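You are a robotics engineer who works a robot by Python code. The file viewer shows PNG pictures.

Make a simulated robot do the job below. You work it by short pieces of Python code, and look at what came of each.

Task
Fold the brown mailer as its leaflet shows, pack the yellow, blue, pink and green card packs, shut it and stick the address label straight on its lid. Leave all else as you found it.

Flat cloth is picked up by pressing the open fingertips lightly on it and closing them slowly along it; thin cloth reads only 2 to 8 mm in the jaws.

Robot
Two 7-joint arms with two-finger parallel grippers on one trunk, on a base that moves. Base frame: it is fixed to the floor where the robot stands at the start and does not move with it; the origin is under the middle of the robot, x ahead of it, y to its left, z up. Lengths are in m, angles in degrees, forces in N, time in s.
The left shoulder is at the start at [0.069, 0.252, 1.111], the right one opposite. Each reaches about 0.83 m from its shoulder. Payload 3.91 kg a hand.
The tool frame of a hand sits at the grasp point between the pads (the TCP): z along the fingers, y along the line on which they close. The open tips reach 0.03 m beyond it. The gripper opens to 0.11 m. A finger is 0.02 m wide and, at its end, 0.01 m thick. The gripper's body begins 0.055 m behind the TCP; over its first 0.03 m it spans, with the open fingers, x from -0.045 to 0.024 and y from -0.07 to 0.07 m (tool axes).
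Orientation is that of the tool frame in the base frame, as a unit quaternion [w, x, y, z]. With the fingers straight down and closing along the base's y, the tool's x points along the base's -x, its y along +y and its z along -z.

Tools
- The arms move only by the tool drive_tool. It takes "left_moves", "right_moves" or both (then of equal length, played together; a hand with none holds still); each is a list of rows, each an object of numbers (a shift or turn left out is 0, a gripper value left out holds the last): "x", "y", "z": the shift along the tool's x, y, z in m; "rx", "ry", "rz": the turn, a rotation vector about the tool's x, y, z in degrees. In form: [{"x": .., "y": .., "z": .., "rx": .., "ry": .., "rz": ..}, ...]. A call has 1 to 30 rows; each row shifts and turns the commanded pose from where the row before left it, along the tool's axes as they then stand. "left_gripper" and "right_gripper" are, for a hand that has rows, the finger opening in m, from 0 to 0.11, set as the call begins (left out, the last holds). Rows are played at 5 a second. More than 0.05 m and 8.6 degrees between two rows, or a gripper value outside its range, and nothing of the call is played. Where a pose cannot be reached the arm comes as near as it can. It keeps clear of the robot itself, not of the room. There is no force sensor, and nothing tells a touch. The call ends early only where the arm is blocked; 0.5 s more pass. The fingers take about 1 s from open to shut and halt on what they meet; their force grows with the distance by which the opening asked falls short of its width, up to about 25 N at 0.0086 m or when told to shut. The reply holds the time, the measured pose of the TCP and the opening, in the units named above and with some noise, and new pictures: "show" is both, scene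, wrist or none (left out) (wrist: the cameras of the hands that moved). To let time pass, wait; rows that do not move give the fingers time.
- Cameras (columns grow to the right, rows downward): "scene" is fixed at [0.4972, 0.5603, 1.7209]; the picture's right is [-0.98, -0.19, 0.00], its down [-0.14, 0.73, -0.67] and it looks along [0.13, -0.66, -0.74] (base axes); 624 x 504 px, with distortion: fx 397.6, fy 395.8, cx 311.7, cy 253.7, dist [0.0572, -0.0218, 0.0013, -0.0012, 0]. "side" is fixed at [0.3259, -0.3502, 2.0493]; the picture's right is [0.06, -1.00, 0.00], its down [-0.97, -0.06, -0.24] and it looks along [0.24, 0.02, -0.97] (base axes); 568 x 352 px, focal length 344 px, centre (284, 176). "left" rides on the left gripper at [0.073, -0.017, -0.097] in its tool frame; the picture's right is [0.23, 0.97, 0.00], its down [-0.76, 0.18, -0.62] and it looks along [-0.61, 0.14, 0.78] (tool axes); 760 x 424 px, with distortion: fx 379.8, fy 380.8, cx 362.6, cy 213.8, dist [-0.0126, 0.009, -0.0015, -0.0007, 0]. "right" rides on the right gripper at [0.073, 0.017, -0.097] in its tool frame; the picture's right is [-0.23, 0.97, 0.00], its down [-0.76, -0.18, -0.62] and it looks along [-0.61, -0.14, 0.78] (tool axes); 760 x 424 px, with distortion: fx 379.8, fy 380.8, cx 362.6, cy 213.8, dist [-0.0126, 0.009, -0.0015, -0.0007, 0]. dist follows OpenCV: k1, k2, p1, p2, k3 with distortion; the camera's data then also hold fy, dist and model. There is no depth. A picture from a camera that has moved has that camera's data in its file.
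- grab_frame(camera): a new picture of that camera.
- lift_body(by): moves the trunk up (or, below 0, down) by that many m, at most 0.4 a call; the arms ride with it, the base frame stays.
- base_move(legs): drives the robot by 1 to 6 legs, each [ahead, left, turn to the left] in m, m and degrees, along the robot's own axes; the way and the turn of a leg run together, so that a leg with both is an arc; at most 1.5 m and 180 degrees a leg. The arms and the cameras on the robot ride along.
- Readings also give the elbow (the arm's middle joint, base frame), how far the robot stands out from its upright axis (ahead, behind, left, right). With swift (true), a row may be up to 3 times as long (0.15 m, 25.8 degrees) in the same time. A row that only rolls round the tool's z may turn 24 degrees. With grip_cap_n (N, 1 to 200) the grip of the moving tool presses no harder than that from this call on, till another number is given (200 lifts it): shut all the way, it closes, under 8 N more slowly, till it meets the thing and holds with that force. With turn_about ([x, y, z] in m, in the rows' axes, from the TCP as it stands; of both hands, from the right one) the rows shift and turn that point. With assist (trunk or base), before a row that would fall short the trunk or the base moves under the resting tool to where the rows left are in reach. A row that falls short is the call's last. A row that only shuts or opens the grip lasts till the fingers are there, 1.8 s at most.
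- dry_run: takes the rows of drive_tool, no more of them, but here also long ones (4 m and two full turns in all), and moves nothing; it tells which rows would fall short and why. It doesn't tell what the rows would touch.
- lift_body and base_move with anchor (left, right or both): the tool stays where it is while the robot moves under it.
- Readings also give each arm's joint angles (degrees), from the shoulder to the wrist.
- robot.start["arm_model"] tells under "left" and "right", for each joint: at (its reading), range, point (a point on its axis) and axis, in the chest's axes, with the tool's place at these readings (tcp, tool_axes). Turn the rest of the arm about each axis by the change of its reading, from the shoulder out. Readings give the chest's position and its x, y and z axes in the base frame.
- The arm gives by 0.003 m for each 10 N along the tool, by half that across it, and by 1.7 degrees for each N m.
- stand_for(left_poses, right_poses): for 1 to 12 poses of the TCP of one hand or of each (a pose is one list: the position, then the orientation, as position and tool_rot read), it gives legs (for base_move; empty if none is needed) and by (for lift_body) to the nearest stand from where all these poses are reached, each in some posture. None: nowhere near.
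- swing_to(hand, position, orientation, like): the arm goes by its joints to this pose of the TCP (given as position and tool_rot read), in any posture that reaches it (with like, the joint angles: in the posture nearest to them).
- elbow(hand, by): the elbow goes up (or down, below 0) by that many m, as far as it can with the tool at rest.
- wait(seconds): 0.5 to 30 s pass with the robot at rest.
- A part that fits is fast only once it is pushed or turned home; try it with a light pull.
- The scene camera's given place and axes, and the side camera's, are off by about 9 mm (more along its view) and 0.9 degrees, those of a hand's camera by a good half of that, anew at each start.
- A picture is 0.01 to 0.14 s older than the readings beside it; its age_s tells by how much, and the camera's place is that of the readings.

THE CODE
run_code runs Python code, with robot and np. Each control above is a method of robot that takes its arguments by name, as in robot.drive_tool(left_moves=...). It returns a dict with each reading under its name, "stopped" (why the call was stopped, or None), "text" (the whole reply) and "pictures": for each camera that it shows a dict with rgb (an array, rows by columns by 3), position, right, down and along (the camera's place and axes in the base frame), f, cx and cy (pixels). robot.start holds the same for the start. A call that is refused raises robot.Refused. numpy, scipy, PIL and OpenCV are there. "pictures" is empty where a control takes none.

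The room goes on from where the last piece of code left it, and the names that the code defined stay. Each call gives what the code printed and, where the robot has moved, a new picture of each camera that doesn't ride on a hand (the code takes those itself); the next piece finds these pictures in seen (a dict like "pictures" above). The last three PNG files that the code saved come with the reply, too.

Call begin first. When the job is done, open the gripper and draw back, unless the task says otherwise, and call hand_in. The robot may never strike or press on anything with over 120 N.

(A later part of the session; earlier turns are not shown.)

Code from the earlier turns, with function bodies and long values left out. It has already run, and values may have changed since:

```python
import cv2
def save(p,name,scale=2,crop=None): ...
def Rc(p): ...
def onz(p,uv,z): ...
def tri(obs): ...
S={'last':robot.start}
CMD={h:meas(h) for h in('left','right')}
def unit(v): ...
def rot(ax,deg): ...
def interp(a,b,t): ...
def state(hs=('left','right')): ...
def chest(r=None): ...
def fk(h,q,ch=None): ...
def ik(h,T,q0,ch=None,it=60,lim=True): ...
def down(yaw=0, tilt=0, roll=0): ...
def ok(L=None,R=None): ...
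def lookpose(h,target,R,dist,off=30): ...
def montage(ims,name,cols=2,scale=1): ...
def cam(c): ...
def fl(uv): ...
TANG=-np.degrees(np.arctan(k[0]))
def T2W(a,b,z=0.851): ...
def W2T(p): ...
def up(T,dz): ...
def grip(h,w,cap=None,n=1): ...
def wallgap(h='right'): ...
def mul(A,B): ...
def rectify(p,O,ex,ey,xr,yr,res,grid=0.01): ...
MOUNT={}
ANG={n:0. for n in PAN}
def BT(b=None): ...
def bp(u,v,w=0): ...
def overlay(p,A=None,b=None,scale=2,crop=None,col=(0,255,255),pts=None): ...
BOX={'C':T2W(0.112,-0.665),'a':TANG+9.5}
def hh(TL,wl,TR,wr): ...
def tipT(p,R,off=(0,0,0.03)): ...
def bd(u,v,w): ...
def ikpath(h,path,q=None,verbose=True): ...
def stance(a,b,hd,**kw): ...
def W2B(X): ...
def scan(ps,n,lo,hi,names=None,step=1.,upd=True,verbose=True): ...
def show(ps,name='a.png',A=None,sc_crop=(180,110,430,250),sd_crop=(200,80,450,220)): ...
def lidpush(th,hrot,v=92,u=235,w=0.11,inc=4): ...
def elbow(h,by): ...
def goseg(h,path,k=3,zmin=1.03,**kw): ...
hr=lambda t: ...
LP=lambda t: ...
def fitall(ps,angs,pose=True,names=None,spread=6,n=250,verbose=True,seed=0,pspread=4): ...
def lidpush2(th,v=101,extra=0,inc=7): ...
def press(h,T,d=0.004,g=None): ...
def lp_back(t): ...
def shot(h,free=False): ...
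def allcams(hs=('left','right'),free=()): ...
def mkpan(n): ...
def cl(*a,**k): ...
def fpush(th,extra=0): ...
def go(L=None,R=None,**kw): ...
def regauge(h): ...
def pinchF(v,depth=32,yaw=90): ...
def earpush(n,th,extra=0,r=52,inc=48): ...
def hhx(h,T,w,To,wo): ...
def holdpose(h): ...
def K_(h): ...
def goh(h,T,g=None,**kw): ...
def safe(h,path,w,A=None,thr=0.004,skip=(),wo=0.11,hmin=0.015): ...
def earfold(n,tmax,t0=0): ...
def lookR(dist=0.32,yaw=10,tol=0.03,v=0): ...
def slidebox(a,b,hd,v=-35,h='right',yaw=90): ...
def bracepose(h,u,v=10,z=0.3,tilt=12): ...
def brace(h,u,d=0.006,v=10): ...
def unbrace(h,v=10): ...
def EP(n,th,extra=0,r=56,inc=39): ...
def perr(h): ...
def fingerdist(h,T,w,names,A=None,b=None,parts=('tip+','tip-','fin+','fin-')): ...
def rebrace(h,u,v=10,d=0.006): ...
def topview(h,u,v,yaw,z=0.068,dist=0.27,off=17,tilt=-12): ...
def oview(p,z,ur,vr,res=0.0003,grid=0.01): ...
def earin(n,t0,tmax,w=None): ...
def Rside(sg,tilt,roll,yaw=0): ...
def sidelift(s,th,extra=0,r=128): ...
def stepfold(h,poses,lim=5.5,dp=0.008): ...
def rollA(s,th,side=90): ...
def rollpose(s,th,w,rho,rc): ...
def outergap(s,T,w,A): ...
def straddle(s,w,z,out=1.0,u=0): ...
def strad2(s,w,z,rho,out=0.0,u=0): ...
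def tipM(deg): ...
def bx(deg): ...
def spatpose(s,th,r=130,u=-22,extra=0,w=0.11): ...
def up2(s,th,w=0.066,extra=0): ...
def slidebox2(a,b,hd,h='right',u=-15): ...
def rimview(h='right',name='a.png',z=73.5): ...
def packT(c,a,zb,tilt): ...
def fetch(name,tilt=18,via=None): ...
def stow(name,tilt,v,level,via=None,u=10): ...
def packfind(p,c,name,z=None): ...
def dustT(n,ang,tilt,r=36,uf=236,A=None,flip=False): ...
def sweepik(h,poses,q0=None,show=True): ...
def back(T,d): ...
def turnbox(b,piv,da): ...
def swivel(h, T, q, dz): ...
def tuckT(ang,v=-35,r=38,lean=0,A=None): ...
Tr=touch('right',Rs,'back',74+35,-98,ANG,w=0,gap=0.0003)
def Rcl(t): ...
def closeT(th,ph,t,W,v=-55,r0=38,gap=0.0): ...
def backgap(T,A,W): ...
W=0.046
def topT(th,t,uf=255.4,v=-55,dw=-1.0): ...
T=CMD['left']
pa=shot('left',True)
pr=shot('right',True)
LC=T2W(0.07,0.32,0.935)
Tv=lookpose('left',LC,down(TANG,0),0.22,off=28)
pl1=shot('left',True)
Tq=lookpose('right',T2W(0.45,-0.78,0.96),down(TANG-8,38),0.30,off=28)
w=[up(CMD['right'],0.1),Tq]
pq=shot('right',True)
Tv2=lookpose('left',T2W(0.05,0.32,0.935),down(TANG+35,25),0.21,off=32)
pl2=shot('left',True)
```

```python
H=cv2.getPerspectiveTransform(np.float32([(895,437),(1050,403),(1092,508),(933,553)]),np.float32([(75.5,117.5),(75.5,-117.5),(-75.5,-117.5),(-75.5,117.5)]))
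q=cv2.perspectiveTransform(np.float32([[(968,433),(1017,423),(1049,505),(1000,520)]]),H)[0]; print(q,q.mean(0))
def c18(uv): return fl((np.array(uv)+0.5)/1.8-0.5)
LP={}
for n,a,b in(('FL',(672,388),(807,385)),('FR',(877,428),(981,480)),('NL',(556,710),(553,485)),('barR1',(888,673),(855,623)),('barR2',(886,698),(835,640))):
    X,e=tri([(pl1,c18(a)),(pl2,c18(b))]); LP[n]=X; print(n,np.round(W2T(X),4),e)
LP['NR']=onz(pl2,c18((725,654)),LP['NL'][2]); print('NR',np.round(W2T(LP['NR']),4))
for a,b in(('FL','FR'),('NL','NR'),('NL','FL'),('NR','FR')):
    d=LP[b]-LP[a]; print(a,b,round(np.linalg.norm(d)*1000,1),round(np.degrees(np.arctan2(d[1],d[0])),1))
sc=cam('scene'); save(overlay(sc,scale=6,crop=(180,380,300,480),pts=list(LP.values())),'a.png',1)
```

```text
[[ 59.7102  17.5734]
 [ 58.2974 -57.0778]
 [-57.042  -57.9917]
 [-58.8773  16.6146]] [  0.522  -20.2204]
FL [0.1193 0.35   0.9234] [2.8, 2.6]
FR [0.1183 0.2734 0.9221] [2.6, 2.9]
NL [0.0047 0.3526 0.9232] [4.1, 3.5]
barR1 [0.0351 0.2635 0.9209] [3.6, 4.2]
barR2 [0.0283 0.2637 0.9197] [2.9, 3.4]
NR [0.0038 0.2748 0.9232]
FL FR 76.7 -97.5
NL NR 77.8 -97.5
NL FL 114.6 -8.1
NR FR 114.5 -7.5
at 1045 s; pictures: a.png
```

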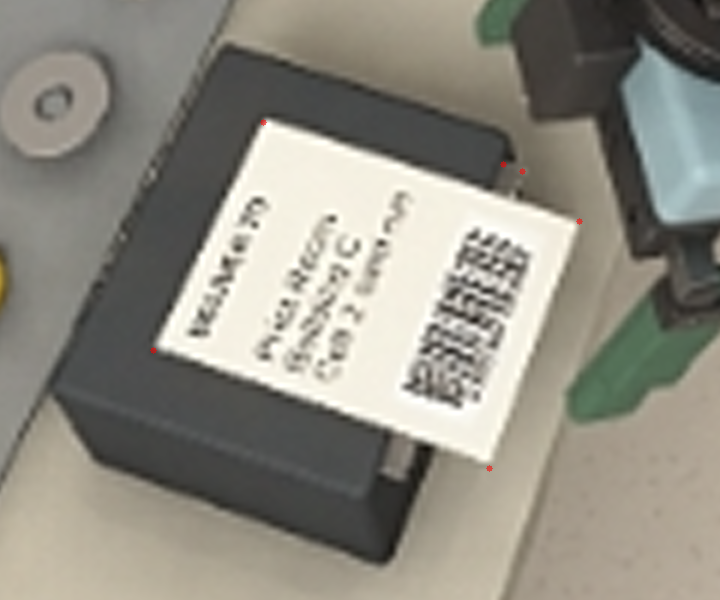

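```python
LN=(LP['NL']+LP['NR'])/2; LN[2]=0.924; LH=-7.6
def Rlab(hd,p,side=1):
    z=rot([0,0,1],hd)@np.array([np.cos(np.radians(p)),0,-np.sin(np.radians(p))]); x=rot([0,0,1],hd)@np.array([0,side,0.]); return np.c_[x,np.cross(z,x),z]
def chestAt(a,b,hd):
    x,y,h0=S['last']['robot x, y, heading']; cp,A=chest(); R=rot([0,0,1],hd+TANG-h0); o=T2W(a,b,0)
    return o+R@(cp-[x,y,0]),R@A
for st in((-0.48,-0.22,-12),(-0.52,-0.22,-12),(-0.50,-0.22,-20)):
  ch=chestAt(*st)
  for side in(1,-1):
    Tp=tipT(LN+rot([0,0,1],LH)@[0.014,0,0],Rlab(LH,0,side)); Tb=tipT(bp(-43,-20,92),Rlab(BOX['a'],10,side))
    q=np.array([100,90,-70,110,60,-20,0.]); q,k=ik('left',Tp,q,ch,it=200); print(st,side,k,np.round(q),np.round(W2T(fk('left',q,ch)[2][3]),2))
    for f in np.linspace(0,1,12): q,k=ik('left',up(interp(Tp,Tb,f),0.06*np.sin(np.pi*f)),q,ch)
    print('      ',k,np.round(q),np.round(W2T(fk('left',q,ch)[2][3]),2))
  Tr=tipT(bp(40,-20,75),down(BOX['a']+90,15,-20)); q,k=ik('right',Tr,S['last']['right_joint angles'],ch,it=200); print('   R',k,np.round(q),np.round(W2T(fk('right',q,ch)[2][3]),2),np.round(BT()[1].T@Tr[1][:,2],2))
```

```text
(-0.48, -0.22, -12) 1 True [ 160.  146. -130.  115.  -51.   10.   16.] [-0.5   0.25  0.93]
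       True [ 119.   -2. -114.   99.    7.  -89.   24.] [-0.05 -0.1   1.11]
(-0.48, -0.22, -12) -1 True [ 136.  131. -131.  115.   76.   20.   81.] [-0.49  0.31  1.04]
       True [ 92.   3. -87.  99. 164.  87.  -6.] [-0.07 -0.06  0.97]
   R True [ 127.   26. -102.   78.   89.  -61.  -32.] [-0.19 -0.67  1.16] [ 0.33  0.26 -0.91]
(-0.52, -0.22, -12) 1 True [ 164.  140. -134.  111.  -58.    6.   23.] [-0.51  0.26  0.93]
       True [ 120.   -1. -115.   93.    8.  -82.   24.] [-0.08 -0.09  1.11]
(-0.52, -0.22, -12) -1 True [ 142.  125. -134.  111.   84.   19.   74.] [-0.49  0.32  1.03]
       True [ 91.   4. -83.  93. 164.  80.  -8.] [-0.11 -0.06  0.97]
   R True [ 125.   19. -100.   64.   92.  -62.  -40.] [-0.21 -0.63  1.15] [ 0.33  0.26 -0.91]
(-0.5, -0.22, -20) 1 False [ 149.  147. -124.  112.   -4.   10.  -27.] [-0.49  0.26  0.97]
       True [ 122.    7. -117.  104.    9.  -92.   27.] [-0.03 -0.11  1.12]
(-0.5, -0.22, -20) -1 True [ 128.  137. -127.  112.   72.   24.   89.] [-0.48  0.29  1.06]
       True [ 91.  13. -84. 104. 164.  90.  -5.] [-0.06 -0.07  0.97]
   R True [124.   8. -99.  57.  94. -62. -44.] [-0.22 -0.61  1.14] [ 0.33  0.26 -0.91]
at 1045 s; pictures: none, as the robot has not moved
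```

```python
w=[(T2W(0.15,-0.70,1.08),down(-15,25)),(T2W(0.02,-0.64,1.08),down(-20,10))]
if safe('right',w,0.11):
    goh('right',w); print(wallgap())
    stance(-0.54,-0.07,-12,anchor='left'); state()
    Tp=tipT(LN+rot([0,0,1],LH)@[0.014,0,0],Rlab(LH,0,1))
    w=[(T2W(-0.07,0.30,0.99),down(LH+10,45,-20)),up(back(Tp,0.07),0.02),back(Tp,0.04)]
    ikpath('left',w+[Tp]); print(safe('left',w,0.04))
```

```text
0.15
None [ -0.54   -0.079 -12.006] wall gap 0.333
left p [0.6004 0.2784 0.9928] err mm [ 0.  -0.1  0. ] deg [-0. -0. -0.] w 0.1098 q [113.5, 81.5, -75.4, 122.7, 69.6, -97.3, 84.9] elb [0.3528, 0.489, 1.12]
right p [ 0.4078 -0.399   1.0776] err mm [0. 0. 0.] deg [0. 0. 0.] w 0.1096 q [147.4, 52.3, -99.8, 111.7, 103.3, -89.8, 51.6] elb [0.125, -0.5678, 1.22]
True [110. 116. -84. 141.  61. -45.  68.] elbow [-0.47  0.49  1.14]
True [  96.  110. -118.  139.  -62.  -59.   43.] elbow [-0.44  0.49  1.14]
True [  97.  103. -118.  134.  -60.  -61.   44.] elbow [-0.4   0.49  1.12]
True [ 100.   98. -115.  128.  -55.  -58.   43.] elbow [-0.38  0.49  1.11]
left hand would fall short: row 3, 4, 5, 6, 7, 8, 9 (row 3: joint 4 at its end (1 is at the shoulder); short by 0.003 m and 7.0 degrees; another posture of the arm reaches the last pose; with assist the robot looks for a place from which the rows are in reach)
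False
at 1058 s; pictures: scene, side
```

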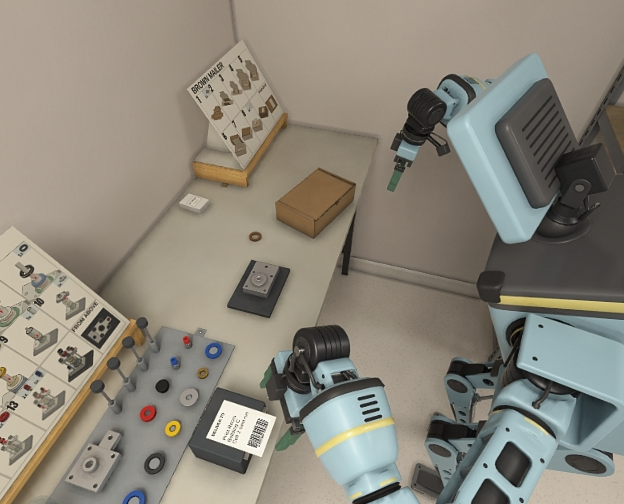

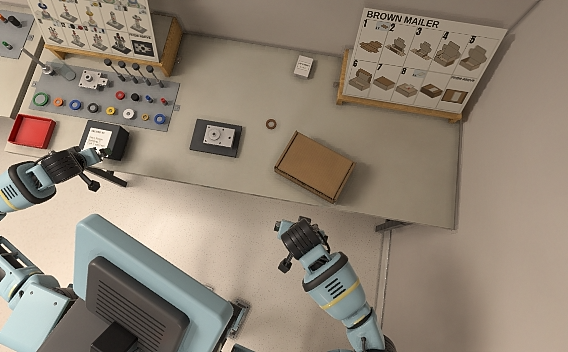

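```python
w=[(T2W(0.04,0.30,1.04),down(LH+15,35)),(T2W(0.05,0.31,1.04),Rlab(LH,30,1)),(T2W(0.02,0.315,1.02),Rlab(LH,8,1)),up(back(Tp,0.045),0.045),back(Tp,0.04)]
ikpath('left',w+[Tp])
if safe('left',w,0.04):
    goh('left',w,0.04); state(('left',)); pl3=shot('left',True)
    im=overlay(pl3,scale=2,pts=list(LP.values())); save(im,'a.png',1)
```

```text
True [116.  85. -73. 118.  67. -84.  58.] elbow [-0.3   0.47  1.12]
True [110.  98. -79. 126.  46. -49. -33.] elbow [-0.37  0.49  1.13]
True [ 113.  106. -101.  134.  -12.  -39.   10.] elbow [-0.41  0.49  1.12]
True [ 116.  114. -124.  139.  -52.  -47.   33.] elbow [-0.47  0.49  1.1 ]
True [ 118.  107. -134.  134.  -60.  -54.   39.] elbow [-0.43  0.49  1.1 ]
True [ 120.  101. -133.  128.  -55.  -54.   39.] elbow [-0.39  0.49  1.1 ]
left p [0.5593 0.3187 0.9237] err mm [-1.2  0.3 -0.3] deg [ 0.1 -0.1 -0.2] w 0.0404 q [117.4, 108.0, -133.1, 134.1, -60.1, -53.5, 39.2] elb [0.2009, 0.537, 1.093]
at 1064 s; pictures: scene, side, a.png
```

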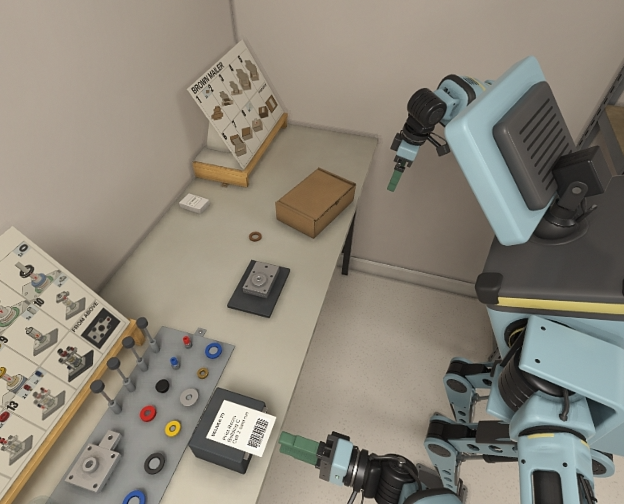

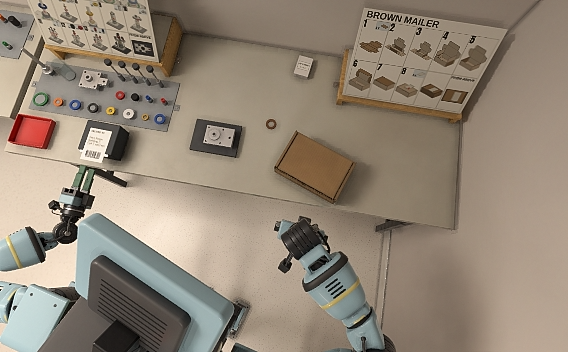

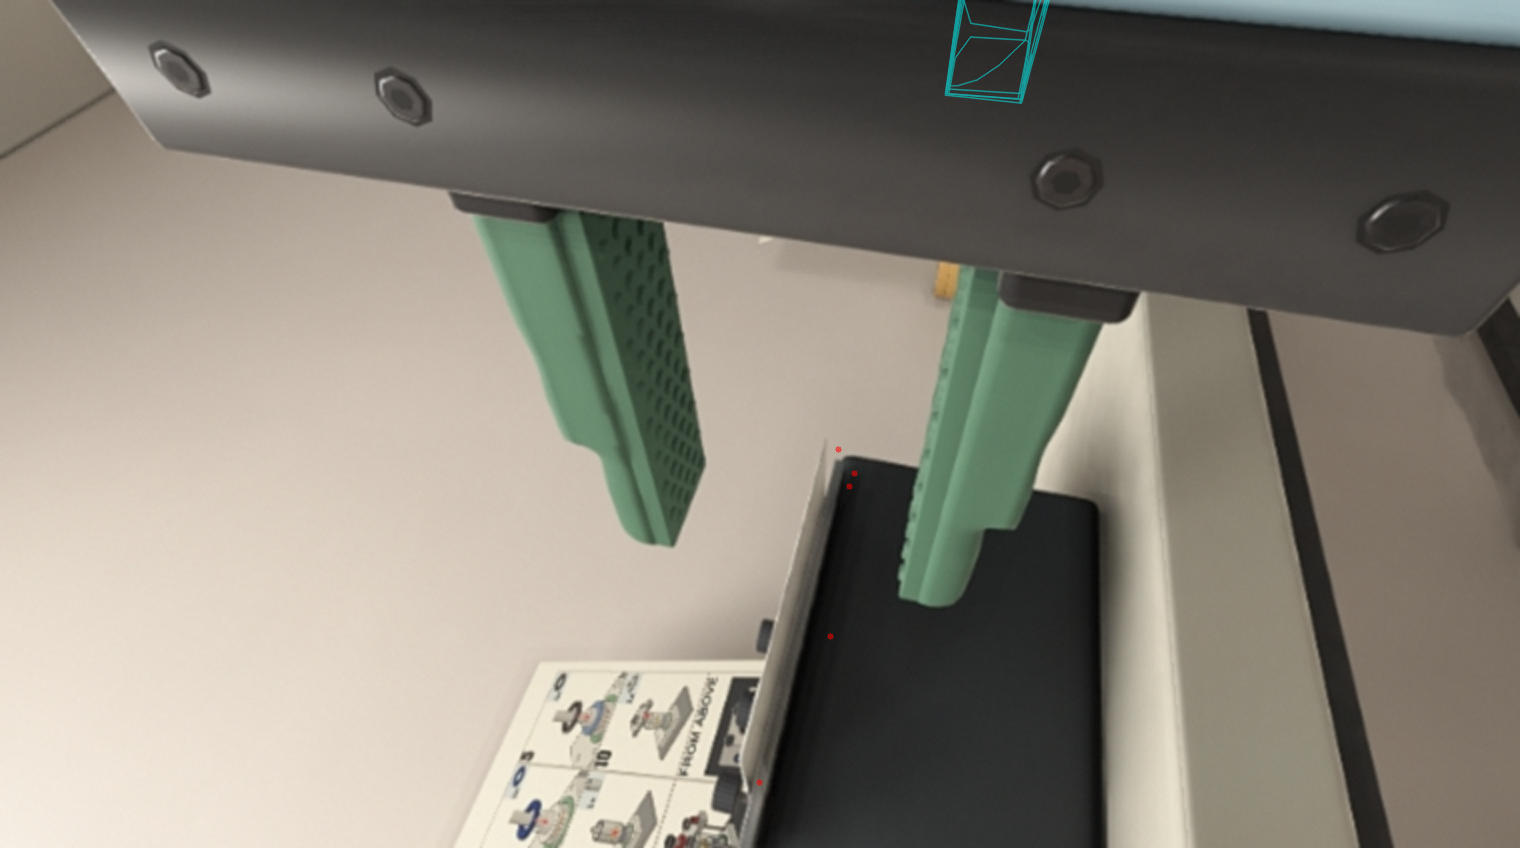

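```python
def c2(uv): return fl((np.array(uv)+0.5)/2-0.5)
for obs in([(pl1,c18((556,710))),(pl3,c2((742,768)))],[(pl2,c18((553,485))),(pl3,c2((742,768)))],[(pl2,c18((725,654))),(pl3,c2((826,438)))]):
    X,e=tri(obs); print(np.round(W2T(X),4),e)
zl=0.9268
for p,pts in((pl1,[(672,388),(877,428),(556,710),(888,673),(886,698)]),(pl2,[(807,385),(981,480),(553,485),(725,654),(835,640)])):
    X=[onz(p,c18(a),zl) for a in pts]; print([np.round(W2T(x)[:2],4) for x in X])
    print(np.linalg.norm(X[0]-X[1]),np.linalg.norm(X[0]-X[2]),np.degrees(np.arctan2(*(X[0]-X[2])[1::-1])),np.degrees(np.arctan2(*(X[0]-X[1])[1::-1]))-90)
```

```text
[0.0024 0.352  0.9267] [1.0, 1.4]
[0.005  0.3501 0.926 ] [2.3, 3.3]
[0.0019 0.2733 0.9263] [0.7, 0.5]
[array([0.115 , 0.3502]), array([0.1134, 0.2752]), array([0.0025, 0.3525]), array([0.0318, 0.2658]), array([0.0252, 0.2659])]
0.07505101742331842 0.11256988361859778 -7.943574305162227 -8.027985955890315
[array([0.116 , 0.3455]), array([0.113 , 0.2701]), array([0.0037, 0.3474]), array([0.0013, 0.2727]), array([0.0237, 0.2597])]
0.07546403944933443 0.11224348245123594 -7.7646595697470016 -9.091965257115959
at 1064 s; pictures: none, as the robot has not moved
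```

```python
LN=T2W(0.0022,0.3142,0.9266); LH=-7.9; DEP=0.016
fw=rot([0,0,1],LH)@np.array([1.,0,0])
Tp=tipT(LN+fw*DEP,Rlab(LH,0,1))
goh('left',back(Tp,0.025),0.02,dp=0.01); goh('left',Tp,dp=0.005); pa=shot('left',True)
w=grip('left',0.0,cap=200,n=3); pb=shot('left',True); state(('left',))
def peelT(a,L=0.0965):
    F=LN+fw*(DEP+L); R=Rlab(LH,a,1); return tipT(F-R[:,2]*L,R)
goh('left',[peelT(2),peelT(4)],dp=0.002,da=1); pc=shot('left',True); state(('left',))
montage([x['rgb'][::-1,::-1] for x in(pa,pb,pc)]+[cv2.resize(cam('scene')['rgb'][385:491,170:360],None,fx=4,fy=4,interpolation=cv2.INTER_CUBIC)],'a.png',2)
```

```text
left width 0.0002 
left p [0.6002 0.3137 0.9258] err mm [ 0.   0.  -0.8] deg [-0.   0.2 -0.1] w 0.0002 q [111.5, 99.5, -126.0, 128.2, -54.9, -55.5, 41.1] elb [0.2501, 0.5314, 1.1045]
left p [0.5999 0.3131 0.9359] err mm [-0.6 -0.5  0.5] deg [-0.2 -0.1  0.1] w 0.0002 q [111.7, 102.2, -122.1, 130.6, -47.7, -50.1, 35.7] elb [0.2348, 0.5362, 1.1104]
at 1069 s; pictures: scene, side, a.png
```

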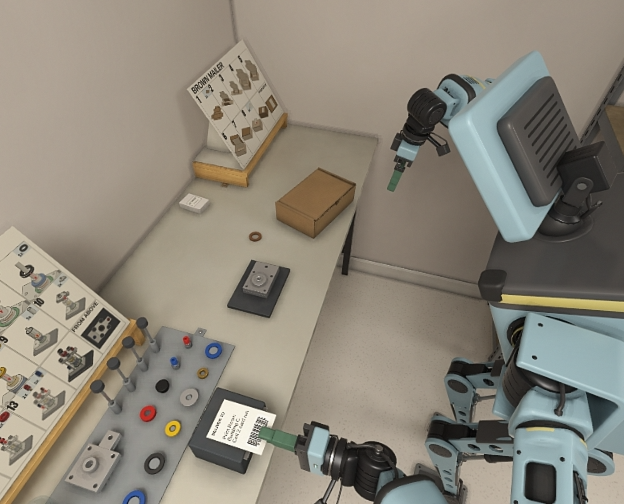

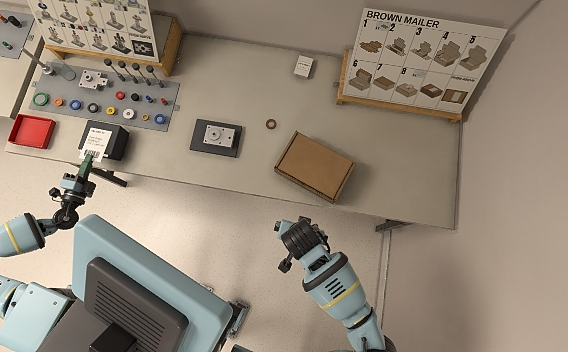

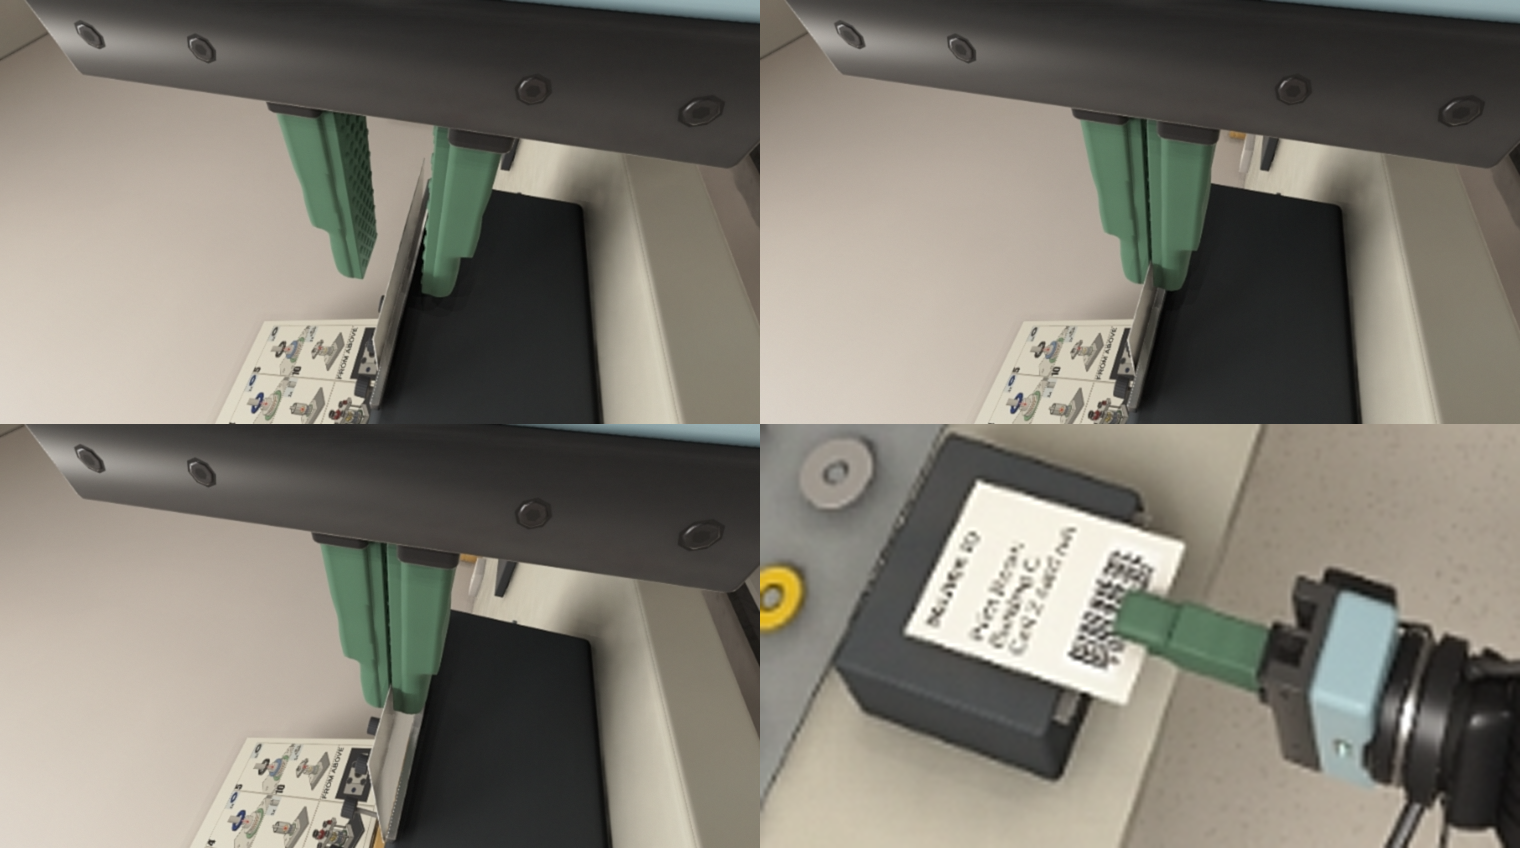

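```python
goh('left',[peelT(7),peelT(10)],dp=0.003,da=1.5); pa=shot('left',True)
T=CMD['left']; goh('left',up(T,0.008),dp=0.002); pb=shot('left',True); sb=cam('scene')
goh('left',up(T,0.02),dp=0.003); pc=shot('left',True); state(('left',))
montage([x['rgb'][::-1,::-1] for x in(pa,pb,pc)]+[cv2.resize(cam('scene')['rgb'][385:491,170:360],None,fx=4,fy=4,interpolation=cv2.INTER_CUBIC)],'a.png',2)
```

```text
left p [0.6025 0.3147 0.9685] err mm [ 0.4  1.3 -0.1] deg [-0.   0.2  0. ] w 0.0002 q [110.1, 106.8, -109.7, 135.0, -26.7, -41.6, 20.1] elb [0.2115, 0.5388, 1.1214]
at 1073 s; pictures: scene, side, a.png
```

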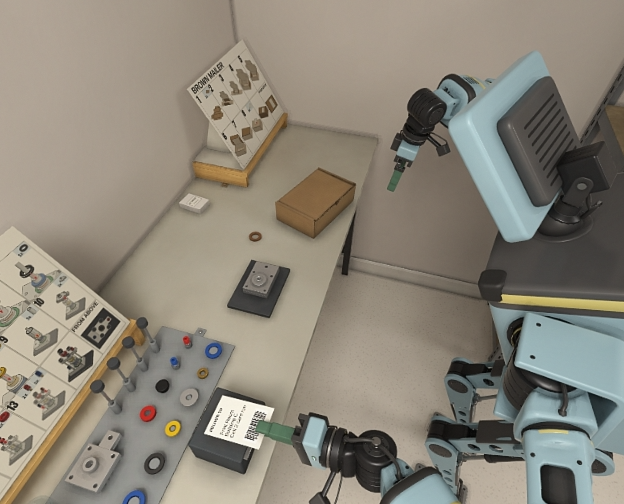

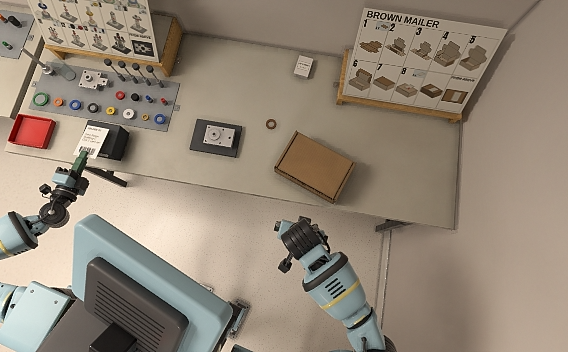

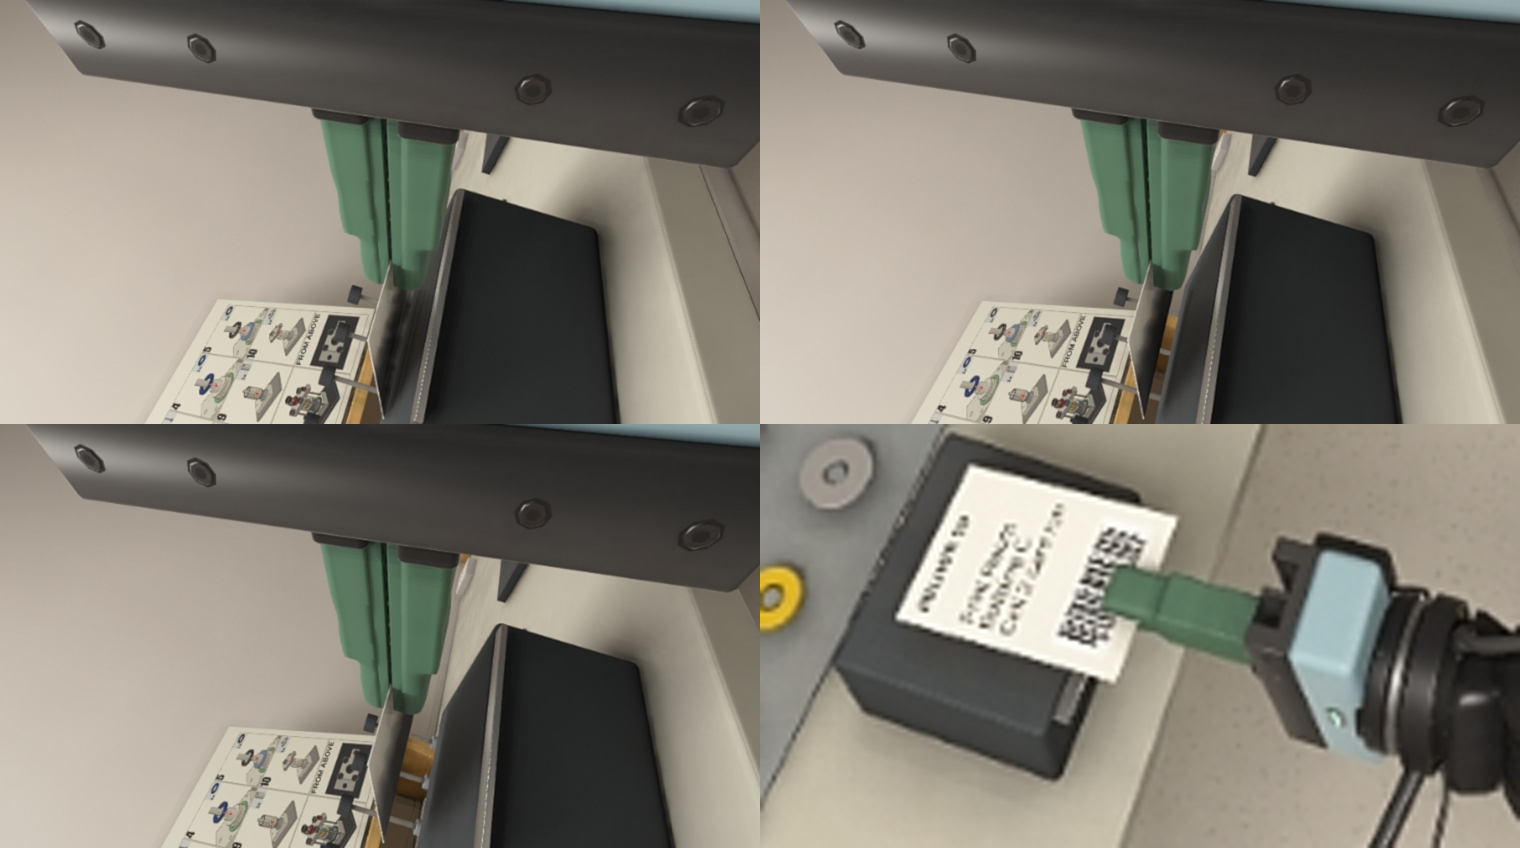

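```python
T=CMD['left']; w=[(T[0]+fw*0.03+[0,0,0.05],T[1])]
if ok(L=w):
    goh('left',w,dp=0.015)
    stance(-0.50,-0.235,-12); state(); print(W2T(CMD['left'][0]),W2T(CMD['right'][0]))
    Tv=lookpose('right',bp(0,0,75),down(BOX['a']+10,-6),0.26,off=22); print(W2B(Tv[0])); ikpath('right',[Tv])
    if safe('right',[Tv],0.11): goh('right',Tv,0.11)
    pr=shot('right',True); im=rectify(pr,bp(0,0,74.5),bd(0,-1,0),bd(-1,0,0),(-0.13,0.13),(-0.09,0.09),0.00025,0.01)
    save(im,'a.png',1); save(pr['rgb'][::-1,::-1].copy(),'b.png',1)
```

```text
None [ -0.497  -0.232 -11.906] wall gap 0.177
left p [0.654  0.1515 1.019 ] err mm [ 0.  -0.1  0. ] deg [0. 0. 0.] w 0.0002 q [108.4, 105.9, -94.1, 133.8, -6.8, -38.6, 7.1] elb [0.2443, 0.3763, 1.1221]
right p [ 0.4305 -0.5581  1.0779] err mm [-0.  0.  0.] deg [0. 0. 0.] w 0.1096 q [147.9, 52.3, -99.0, 111.5, 103.6, -90.6, 51.6] elb [0.1507, -0.7276, 1.2186]
[0.0608 0.1599 1.019 ] [-0.0771 -0.5712  1.0779]
[-10.2552   7.1995 219.5885]
True [ 135.   -7. -101.   22.  111. -106.   27.] elbow [-0.16 -0.49  1.2 ]
at 1082 s; pictures: scene, side, a.png, b.png
```

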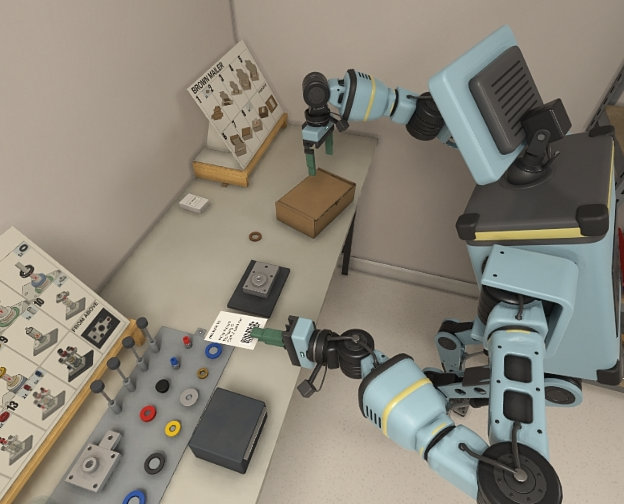

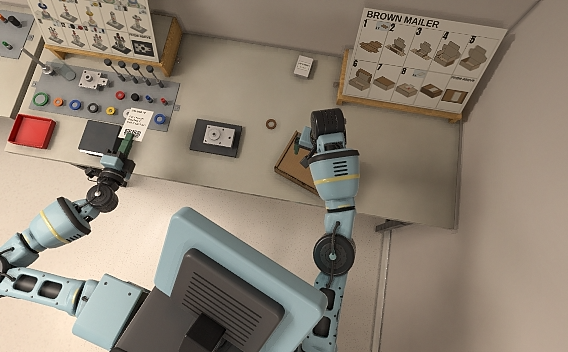

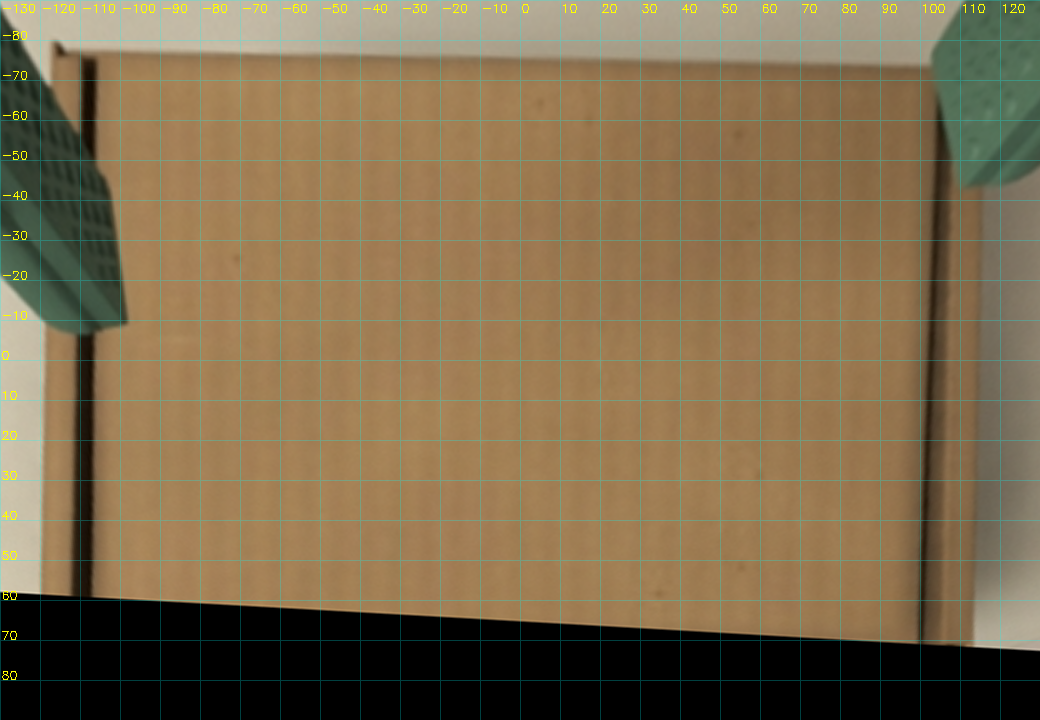

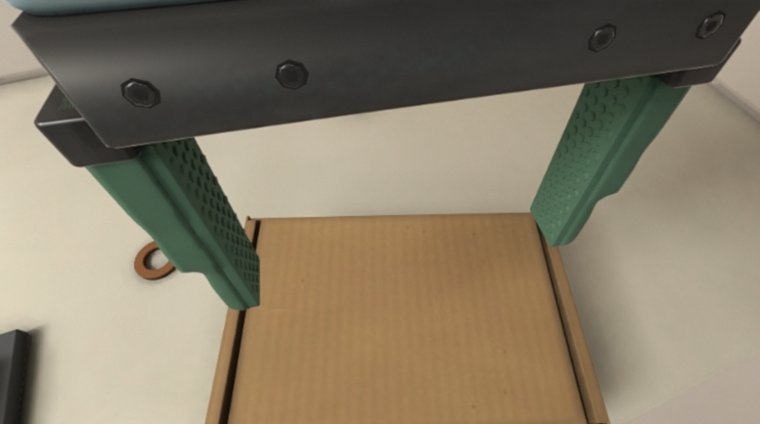

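```python
BOX['C']=BOX['C']+bd(0,0.00205,0); BOX['a']=BOX['a']-1.15
ANG.update(lid=94,tuck=87)
LL=0.1125-DEP
def layT(p,hgt,u=2.0,v=-20,dyaw=0):
    # far edge of the label at height hgt (mm), label centre (when flat) at u,v
    R=Rlab(BOX['a']+dyaw,p,1); F=bp(u,v,hgt)+rot([0,0,1],BOX['a']+dyaw)@np.array([0.05625,0,0]); return tipT(F-R[:,2]*LL,R)
Th=layT(9,74+15)
Tv=lookpose('right',bp(-8,-20,75),down(BOX['a']+3,-12),0.265,off=26); print(W2B(Tv[0]),W2B(mul(Tv,MOUNT['right'])[0]))
w=[(T2W(0.08,0.0,1.02),Rlab(-15,9,1)),(T2W(0.06,-0.2,1.0),Rlab(-25,9,1)),up(Th,0.025),Th]
ikpath('left',w); ikpath('right',[Tv])
if safe('right',[Tv],0.11): goh('right',Tv)
print([cl('left',x,0.0,thr=0.02) for x in w],[hh(x,0,CMD['right'],0.11)[0] for x in w])
if safe('left',w,0.0):
    goh('left',w[:3],dp=0.03); goh('left',Th,dp=0.008); state()
    pr=shot('right',True); pl=shot('left',True)
    T=CMD['left']; O=T[0]+T[1][:,2]*(0.03-DEP+0.05625)
    i1=rectify(pr,O,-T[1][:,0],-T[1][:,2],(-0.06,0.06),(-0.09,0.09),0.00025,0.01)
    i2=rectify(pr,bp(0,0,74.5),bd(0,-1,0),bd(-1,0,0),(-0.13,0.13),(-0.09,0.09),0.00025,0.01)
    save(np.concatenate([i1,i2],1),'a.png',1); montage([pr['rgb'][::-1,::-1],overlay(pl,scale=1)],'b.png',2)
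```

```text
[-21.0269 -11.3014 220.7944] [-75.6879   8.0934 331.3376]
True [109.  81. -93. 139.  -5. -61.   4.] elbow [-0.24  0.3   1.1 ]
True [107.  46. -94. 133.  -6. -81.   2.] elbow [-0.09  0.17  1.06]
True [106.   6. -93. 100.  -5. -86.   1.] elbow [-0.06 -0.06  1.03]
True [104.   6. -95.  99.  -7. -85.   3.] elbow [-0.06 -0.06  1.02]
True [ 134.   -6.  -98.   21.  111. -111.   34.] elbow [-0.16 -0.5   1.19]
[[], [], [], []] [np.float64(0.331), np.float64(0.156), np.float64(0.063), np.float64(0.076)]
left p [ 0.5776 -0.4293  0.9602] err mm [-0.8  1.9 -1.6] deg [-0.2  0.   0. ] w 0.0002 q [102.6, 6.2, -94.5, 99.0, -8.3, -85.0, 2.8] elb [0.5004, -0.0477, 1.0156]
right p [ 0.6227 -0.4446  1.0731] err mm [-0.3 -0.3 -0.7] deg [ 0. -0.  0.] w 0.1096 q [134.1, -4.3, -97.3, 23.4, 110.8, -110.5, 35.3] elb [0.3593, -0.481, 1.1971]
at 1089 s; pictures: scene, side, a.png, b.png
```

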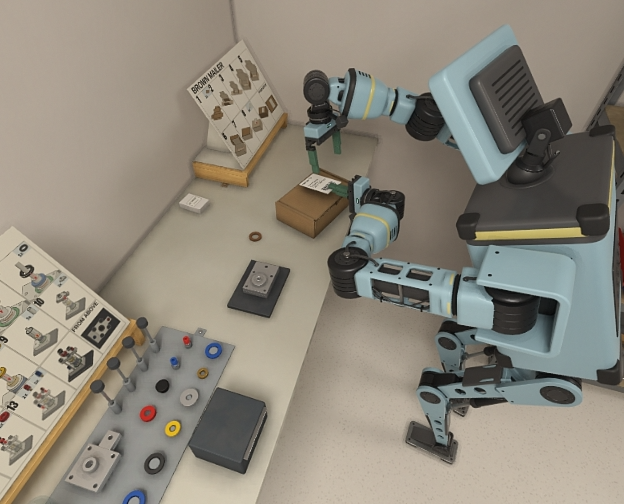

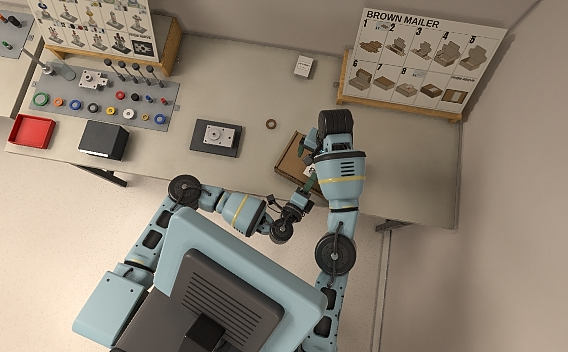

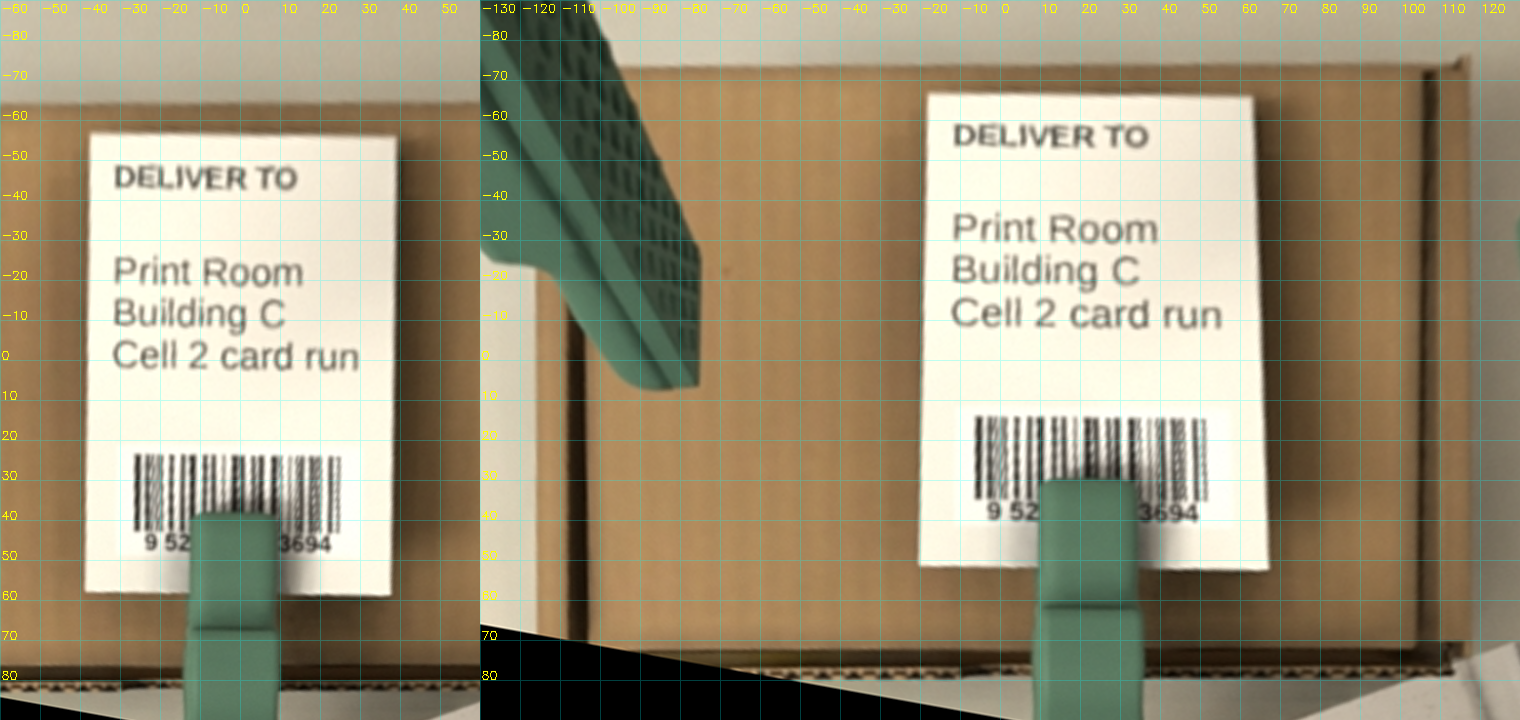

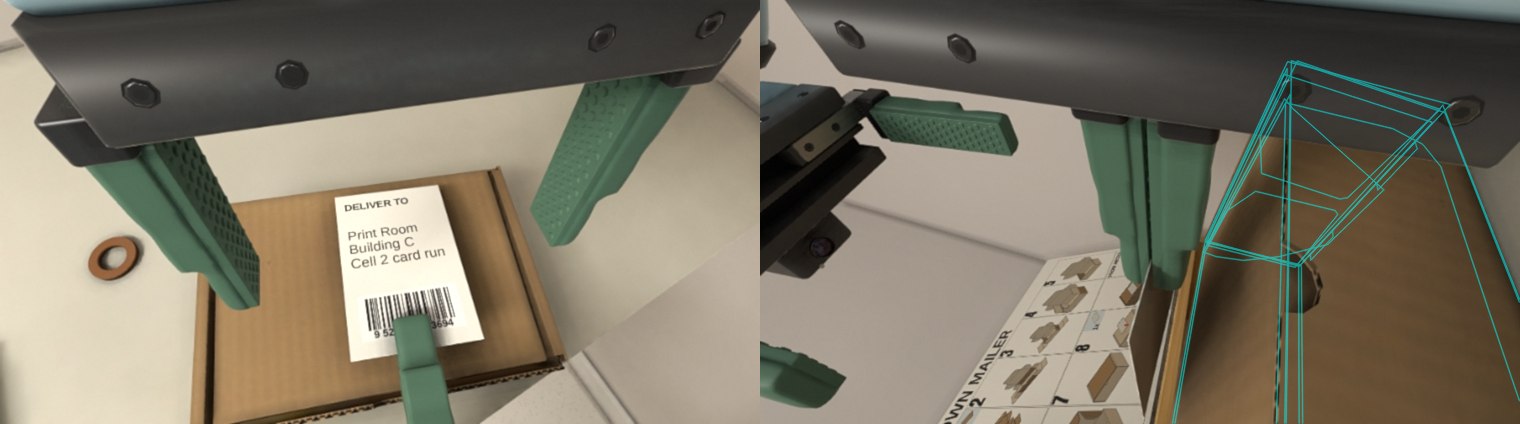

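```python
Th=layT(9,74+10,dyaw=0.7,v=-20.5); goh('left',Th,dp=0.003,da=1)
pl=shot('left',True); pr=shot('right',True)
T=CMD['left']; O=T[0]+T[1][:,2]*(0.03-DEP+0.05625)
LC4=[O+T[1][:,2]*sx*0.05625+T[1][:,0]*sy*0.0375 for sx in(1,-1) for sy in(1,-1)]
pts=LC4+[bp(u,v,74) for u in(74,-72) for v in(105,0,-105)]
im=overlay(pl,scale=4,crop=(280,0,440,200),pts=pts); im2=cv2.resize(pl['rgb'][0:200,280:440],None,fx=4,fy=4,interpolation=cv2.INTER_CUBIC)[::-1,::-1]
save(np.concatenate([im,im2],1),'a.png',1); print(W2B(pl['position']))
i1=rectify(pr,O,bd(0,-1,0),-unit(T[1][:,2]-bd(0,1,0)*(T[1][:,2]@bd(0,1,0))),(-0.06,0.06),(-0.09,0.09),0.00025,0.01)
i2=rectify(pr,bp(0,0,74.5),bd(0,-1,0),bd(-1,0,0),(-0.13,0.13),(-0.09,0.09),0.00025,0.01)
save(np.concatenate([i1,i2],1),'b.png',1)
```

```text
[-164.2978   48.6257  102.4637]
at 1090 s; pictures: scene, side, a.png, b.png
```

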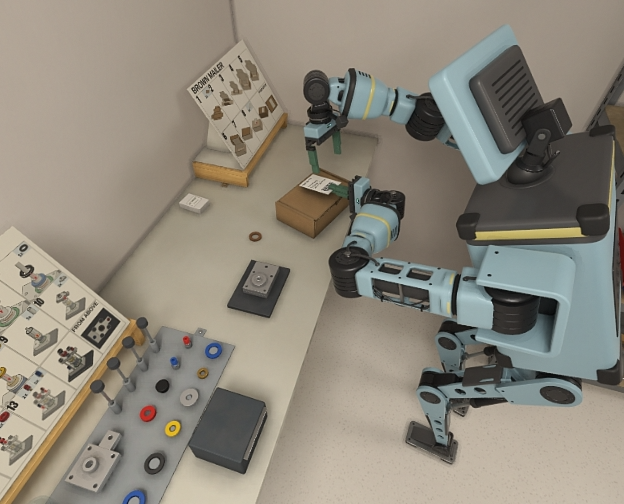

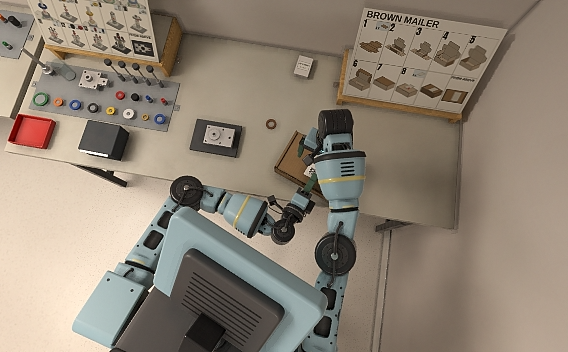

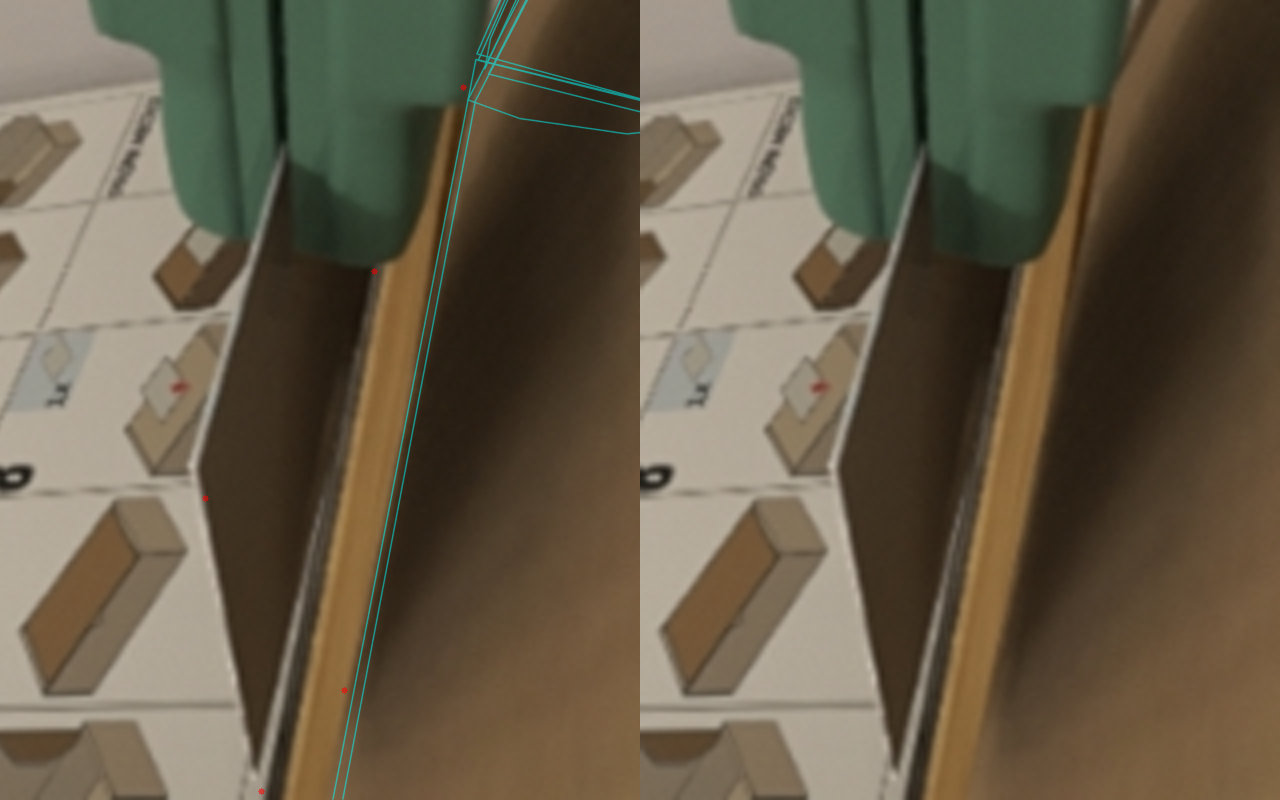

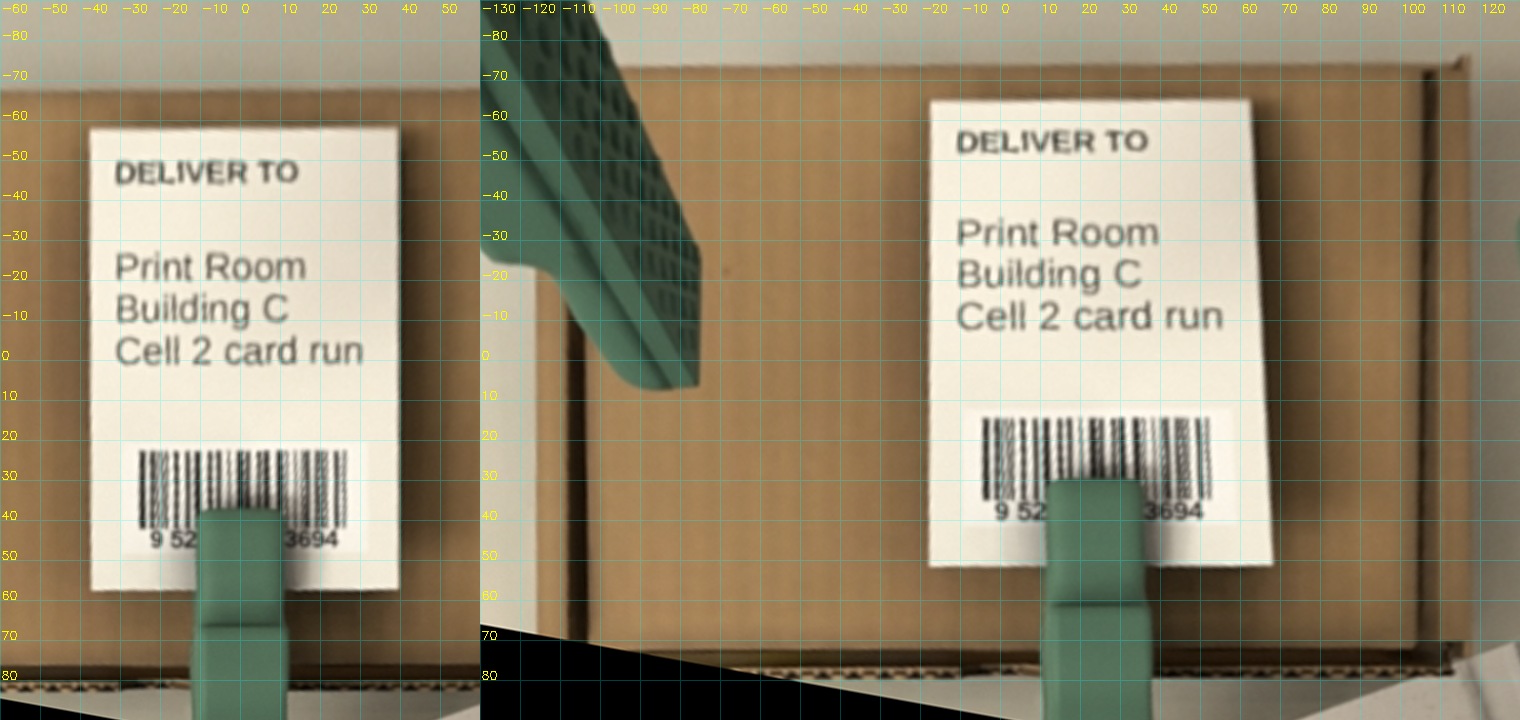

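```python
T=layT(9,76,dyaw=0.7,v=-20.5,u=1.5); goh('left',T,dp=0.003); pa=shot('left',True)
TL=layT(9,72.8,dyaw=0.7,v=-20.5,u=1.5); goh('left',TL,dp=0.001); pb=shot('left',True); state(('left',))
pr=shot('right',True)
cr=lambda p:cv2.resize(p['rgb'][0:200,280:440],None,fx=3.6,fy=3.6,interpolation=cv2.INTER_CUBIC)[::-1,::-1]
i2=rectify(pr,bp(0,0,74.5),bd(0,-1,0),bd(-1,0,0),(-0.04,0.08),(-0.09,0.09),0.00025,0.01)
save(np.concatenate([cr(pa),cr(pb),i2],1),'a.png',1)
def pinT(u,v,w,tilt=15,yaw=0): return tipT(bp(u,v,w),down(BOX['a']+yaw,tilt),(0.0095,0,0.03))
for tilt,yaw in((12,0),(15,0),(15,20),(15,35)):
    Tn=pinT(49,-20.5,74.5,tilt,yaw); q,k=ik('right',Tn,S['last']['right_joint angles']); print(tilt,yaw,hh(CMD['left'],0.005,Tn,0),k,np.round(q))
```

```text
left p [ 0.5784 -0.4327  0.9449] err mm [ 1.  -0.5 -0.7] deg [-0.2 -0.1  0.1] w 0.0002 q [102.1, 5.1, -96.1, 97.3, -9.1, -85.3, 4.6] elb [0.4968, -0.0549, 1.0105]
12 0 (np.float64(0.034), 'body', 'cam') True [ 128.    6. -104.   47.   97.  -78.   48.]
15 0 (np.float64(0.027), 'body', 'cam') True [ 129.    8. -105.   52.   94.  -76.   52.]
15 20 (np.float64(0.018), 'body', 'cam') True [ 128.   11. -102.   54.   95.  -74.   31.]
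15 35 (np.float64(0.022), 'body', 'cam') True [126.  12. -99.  53.  97. -73.  14.]
at 1092 s; pictures: scene, side, a.png
```

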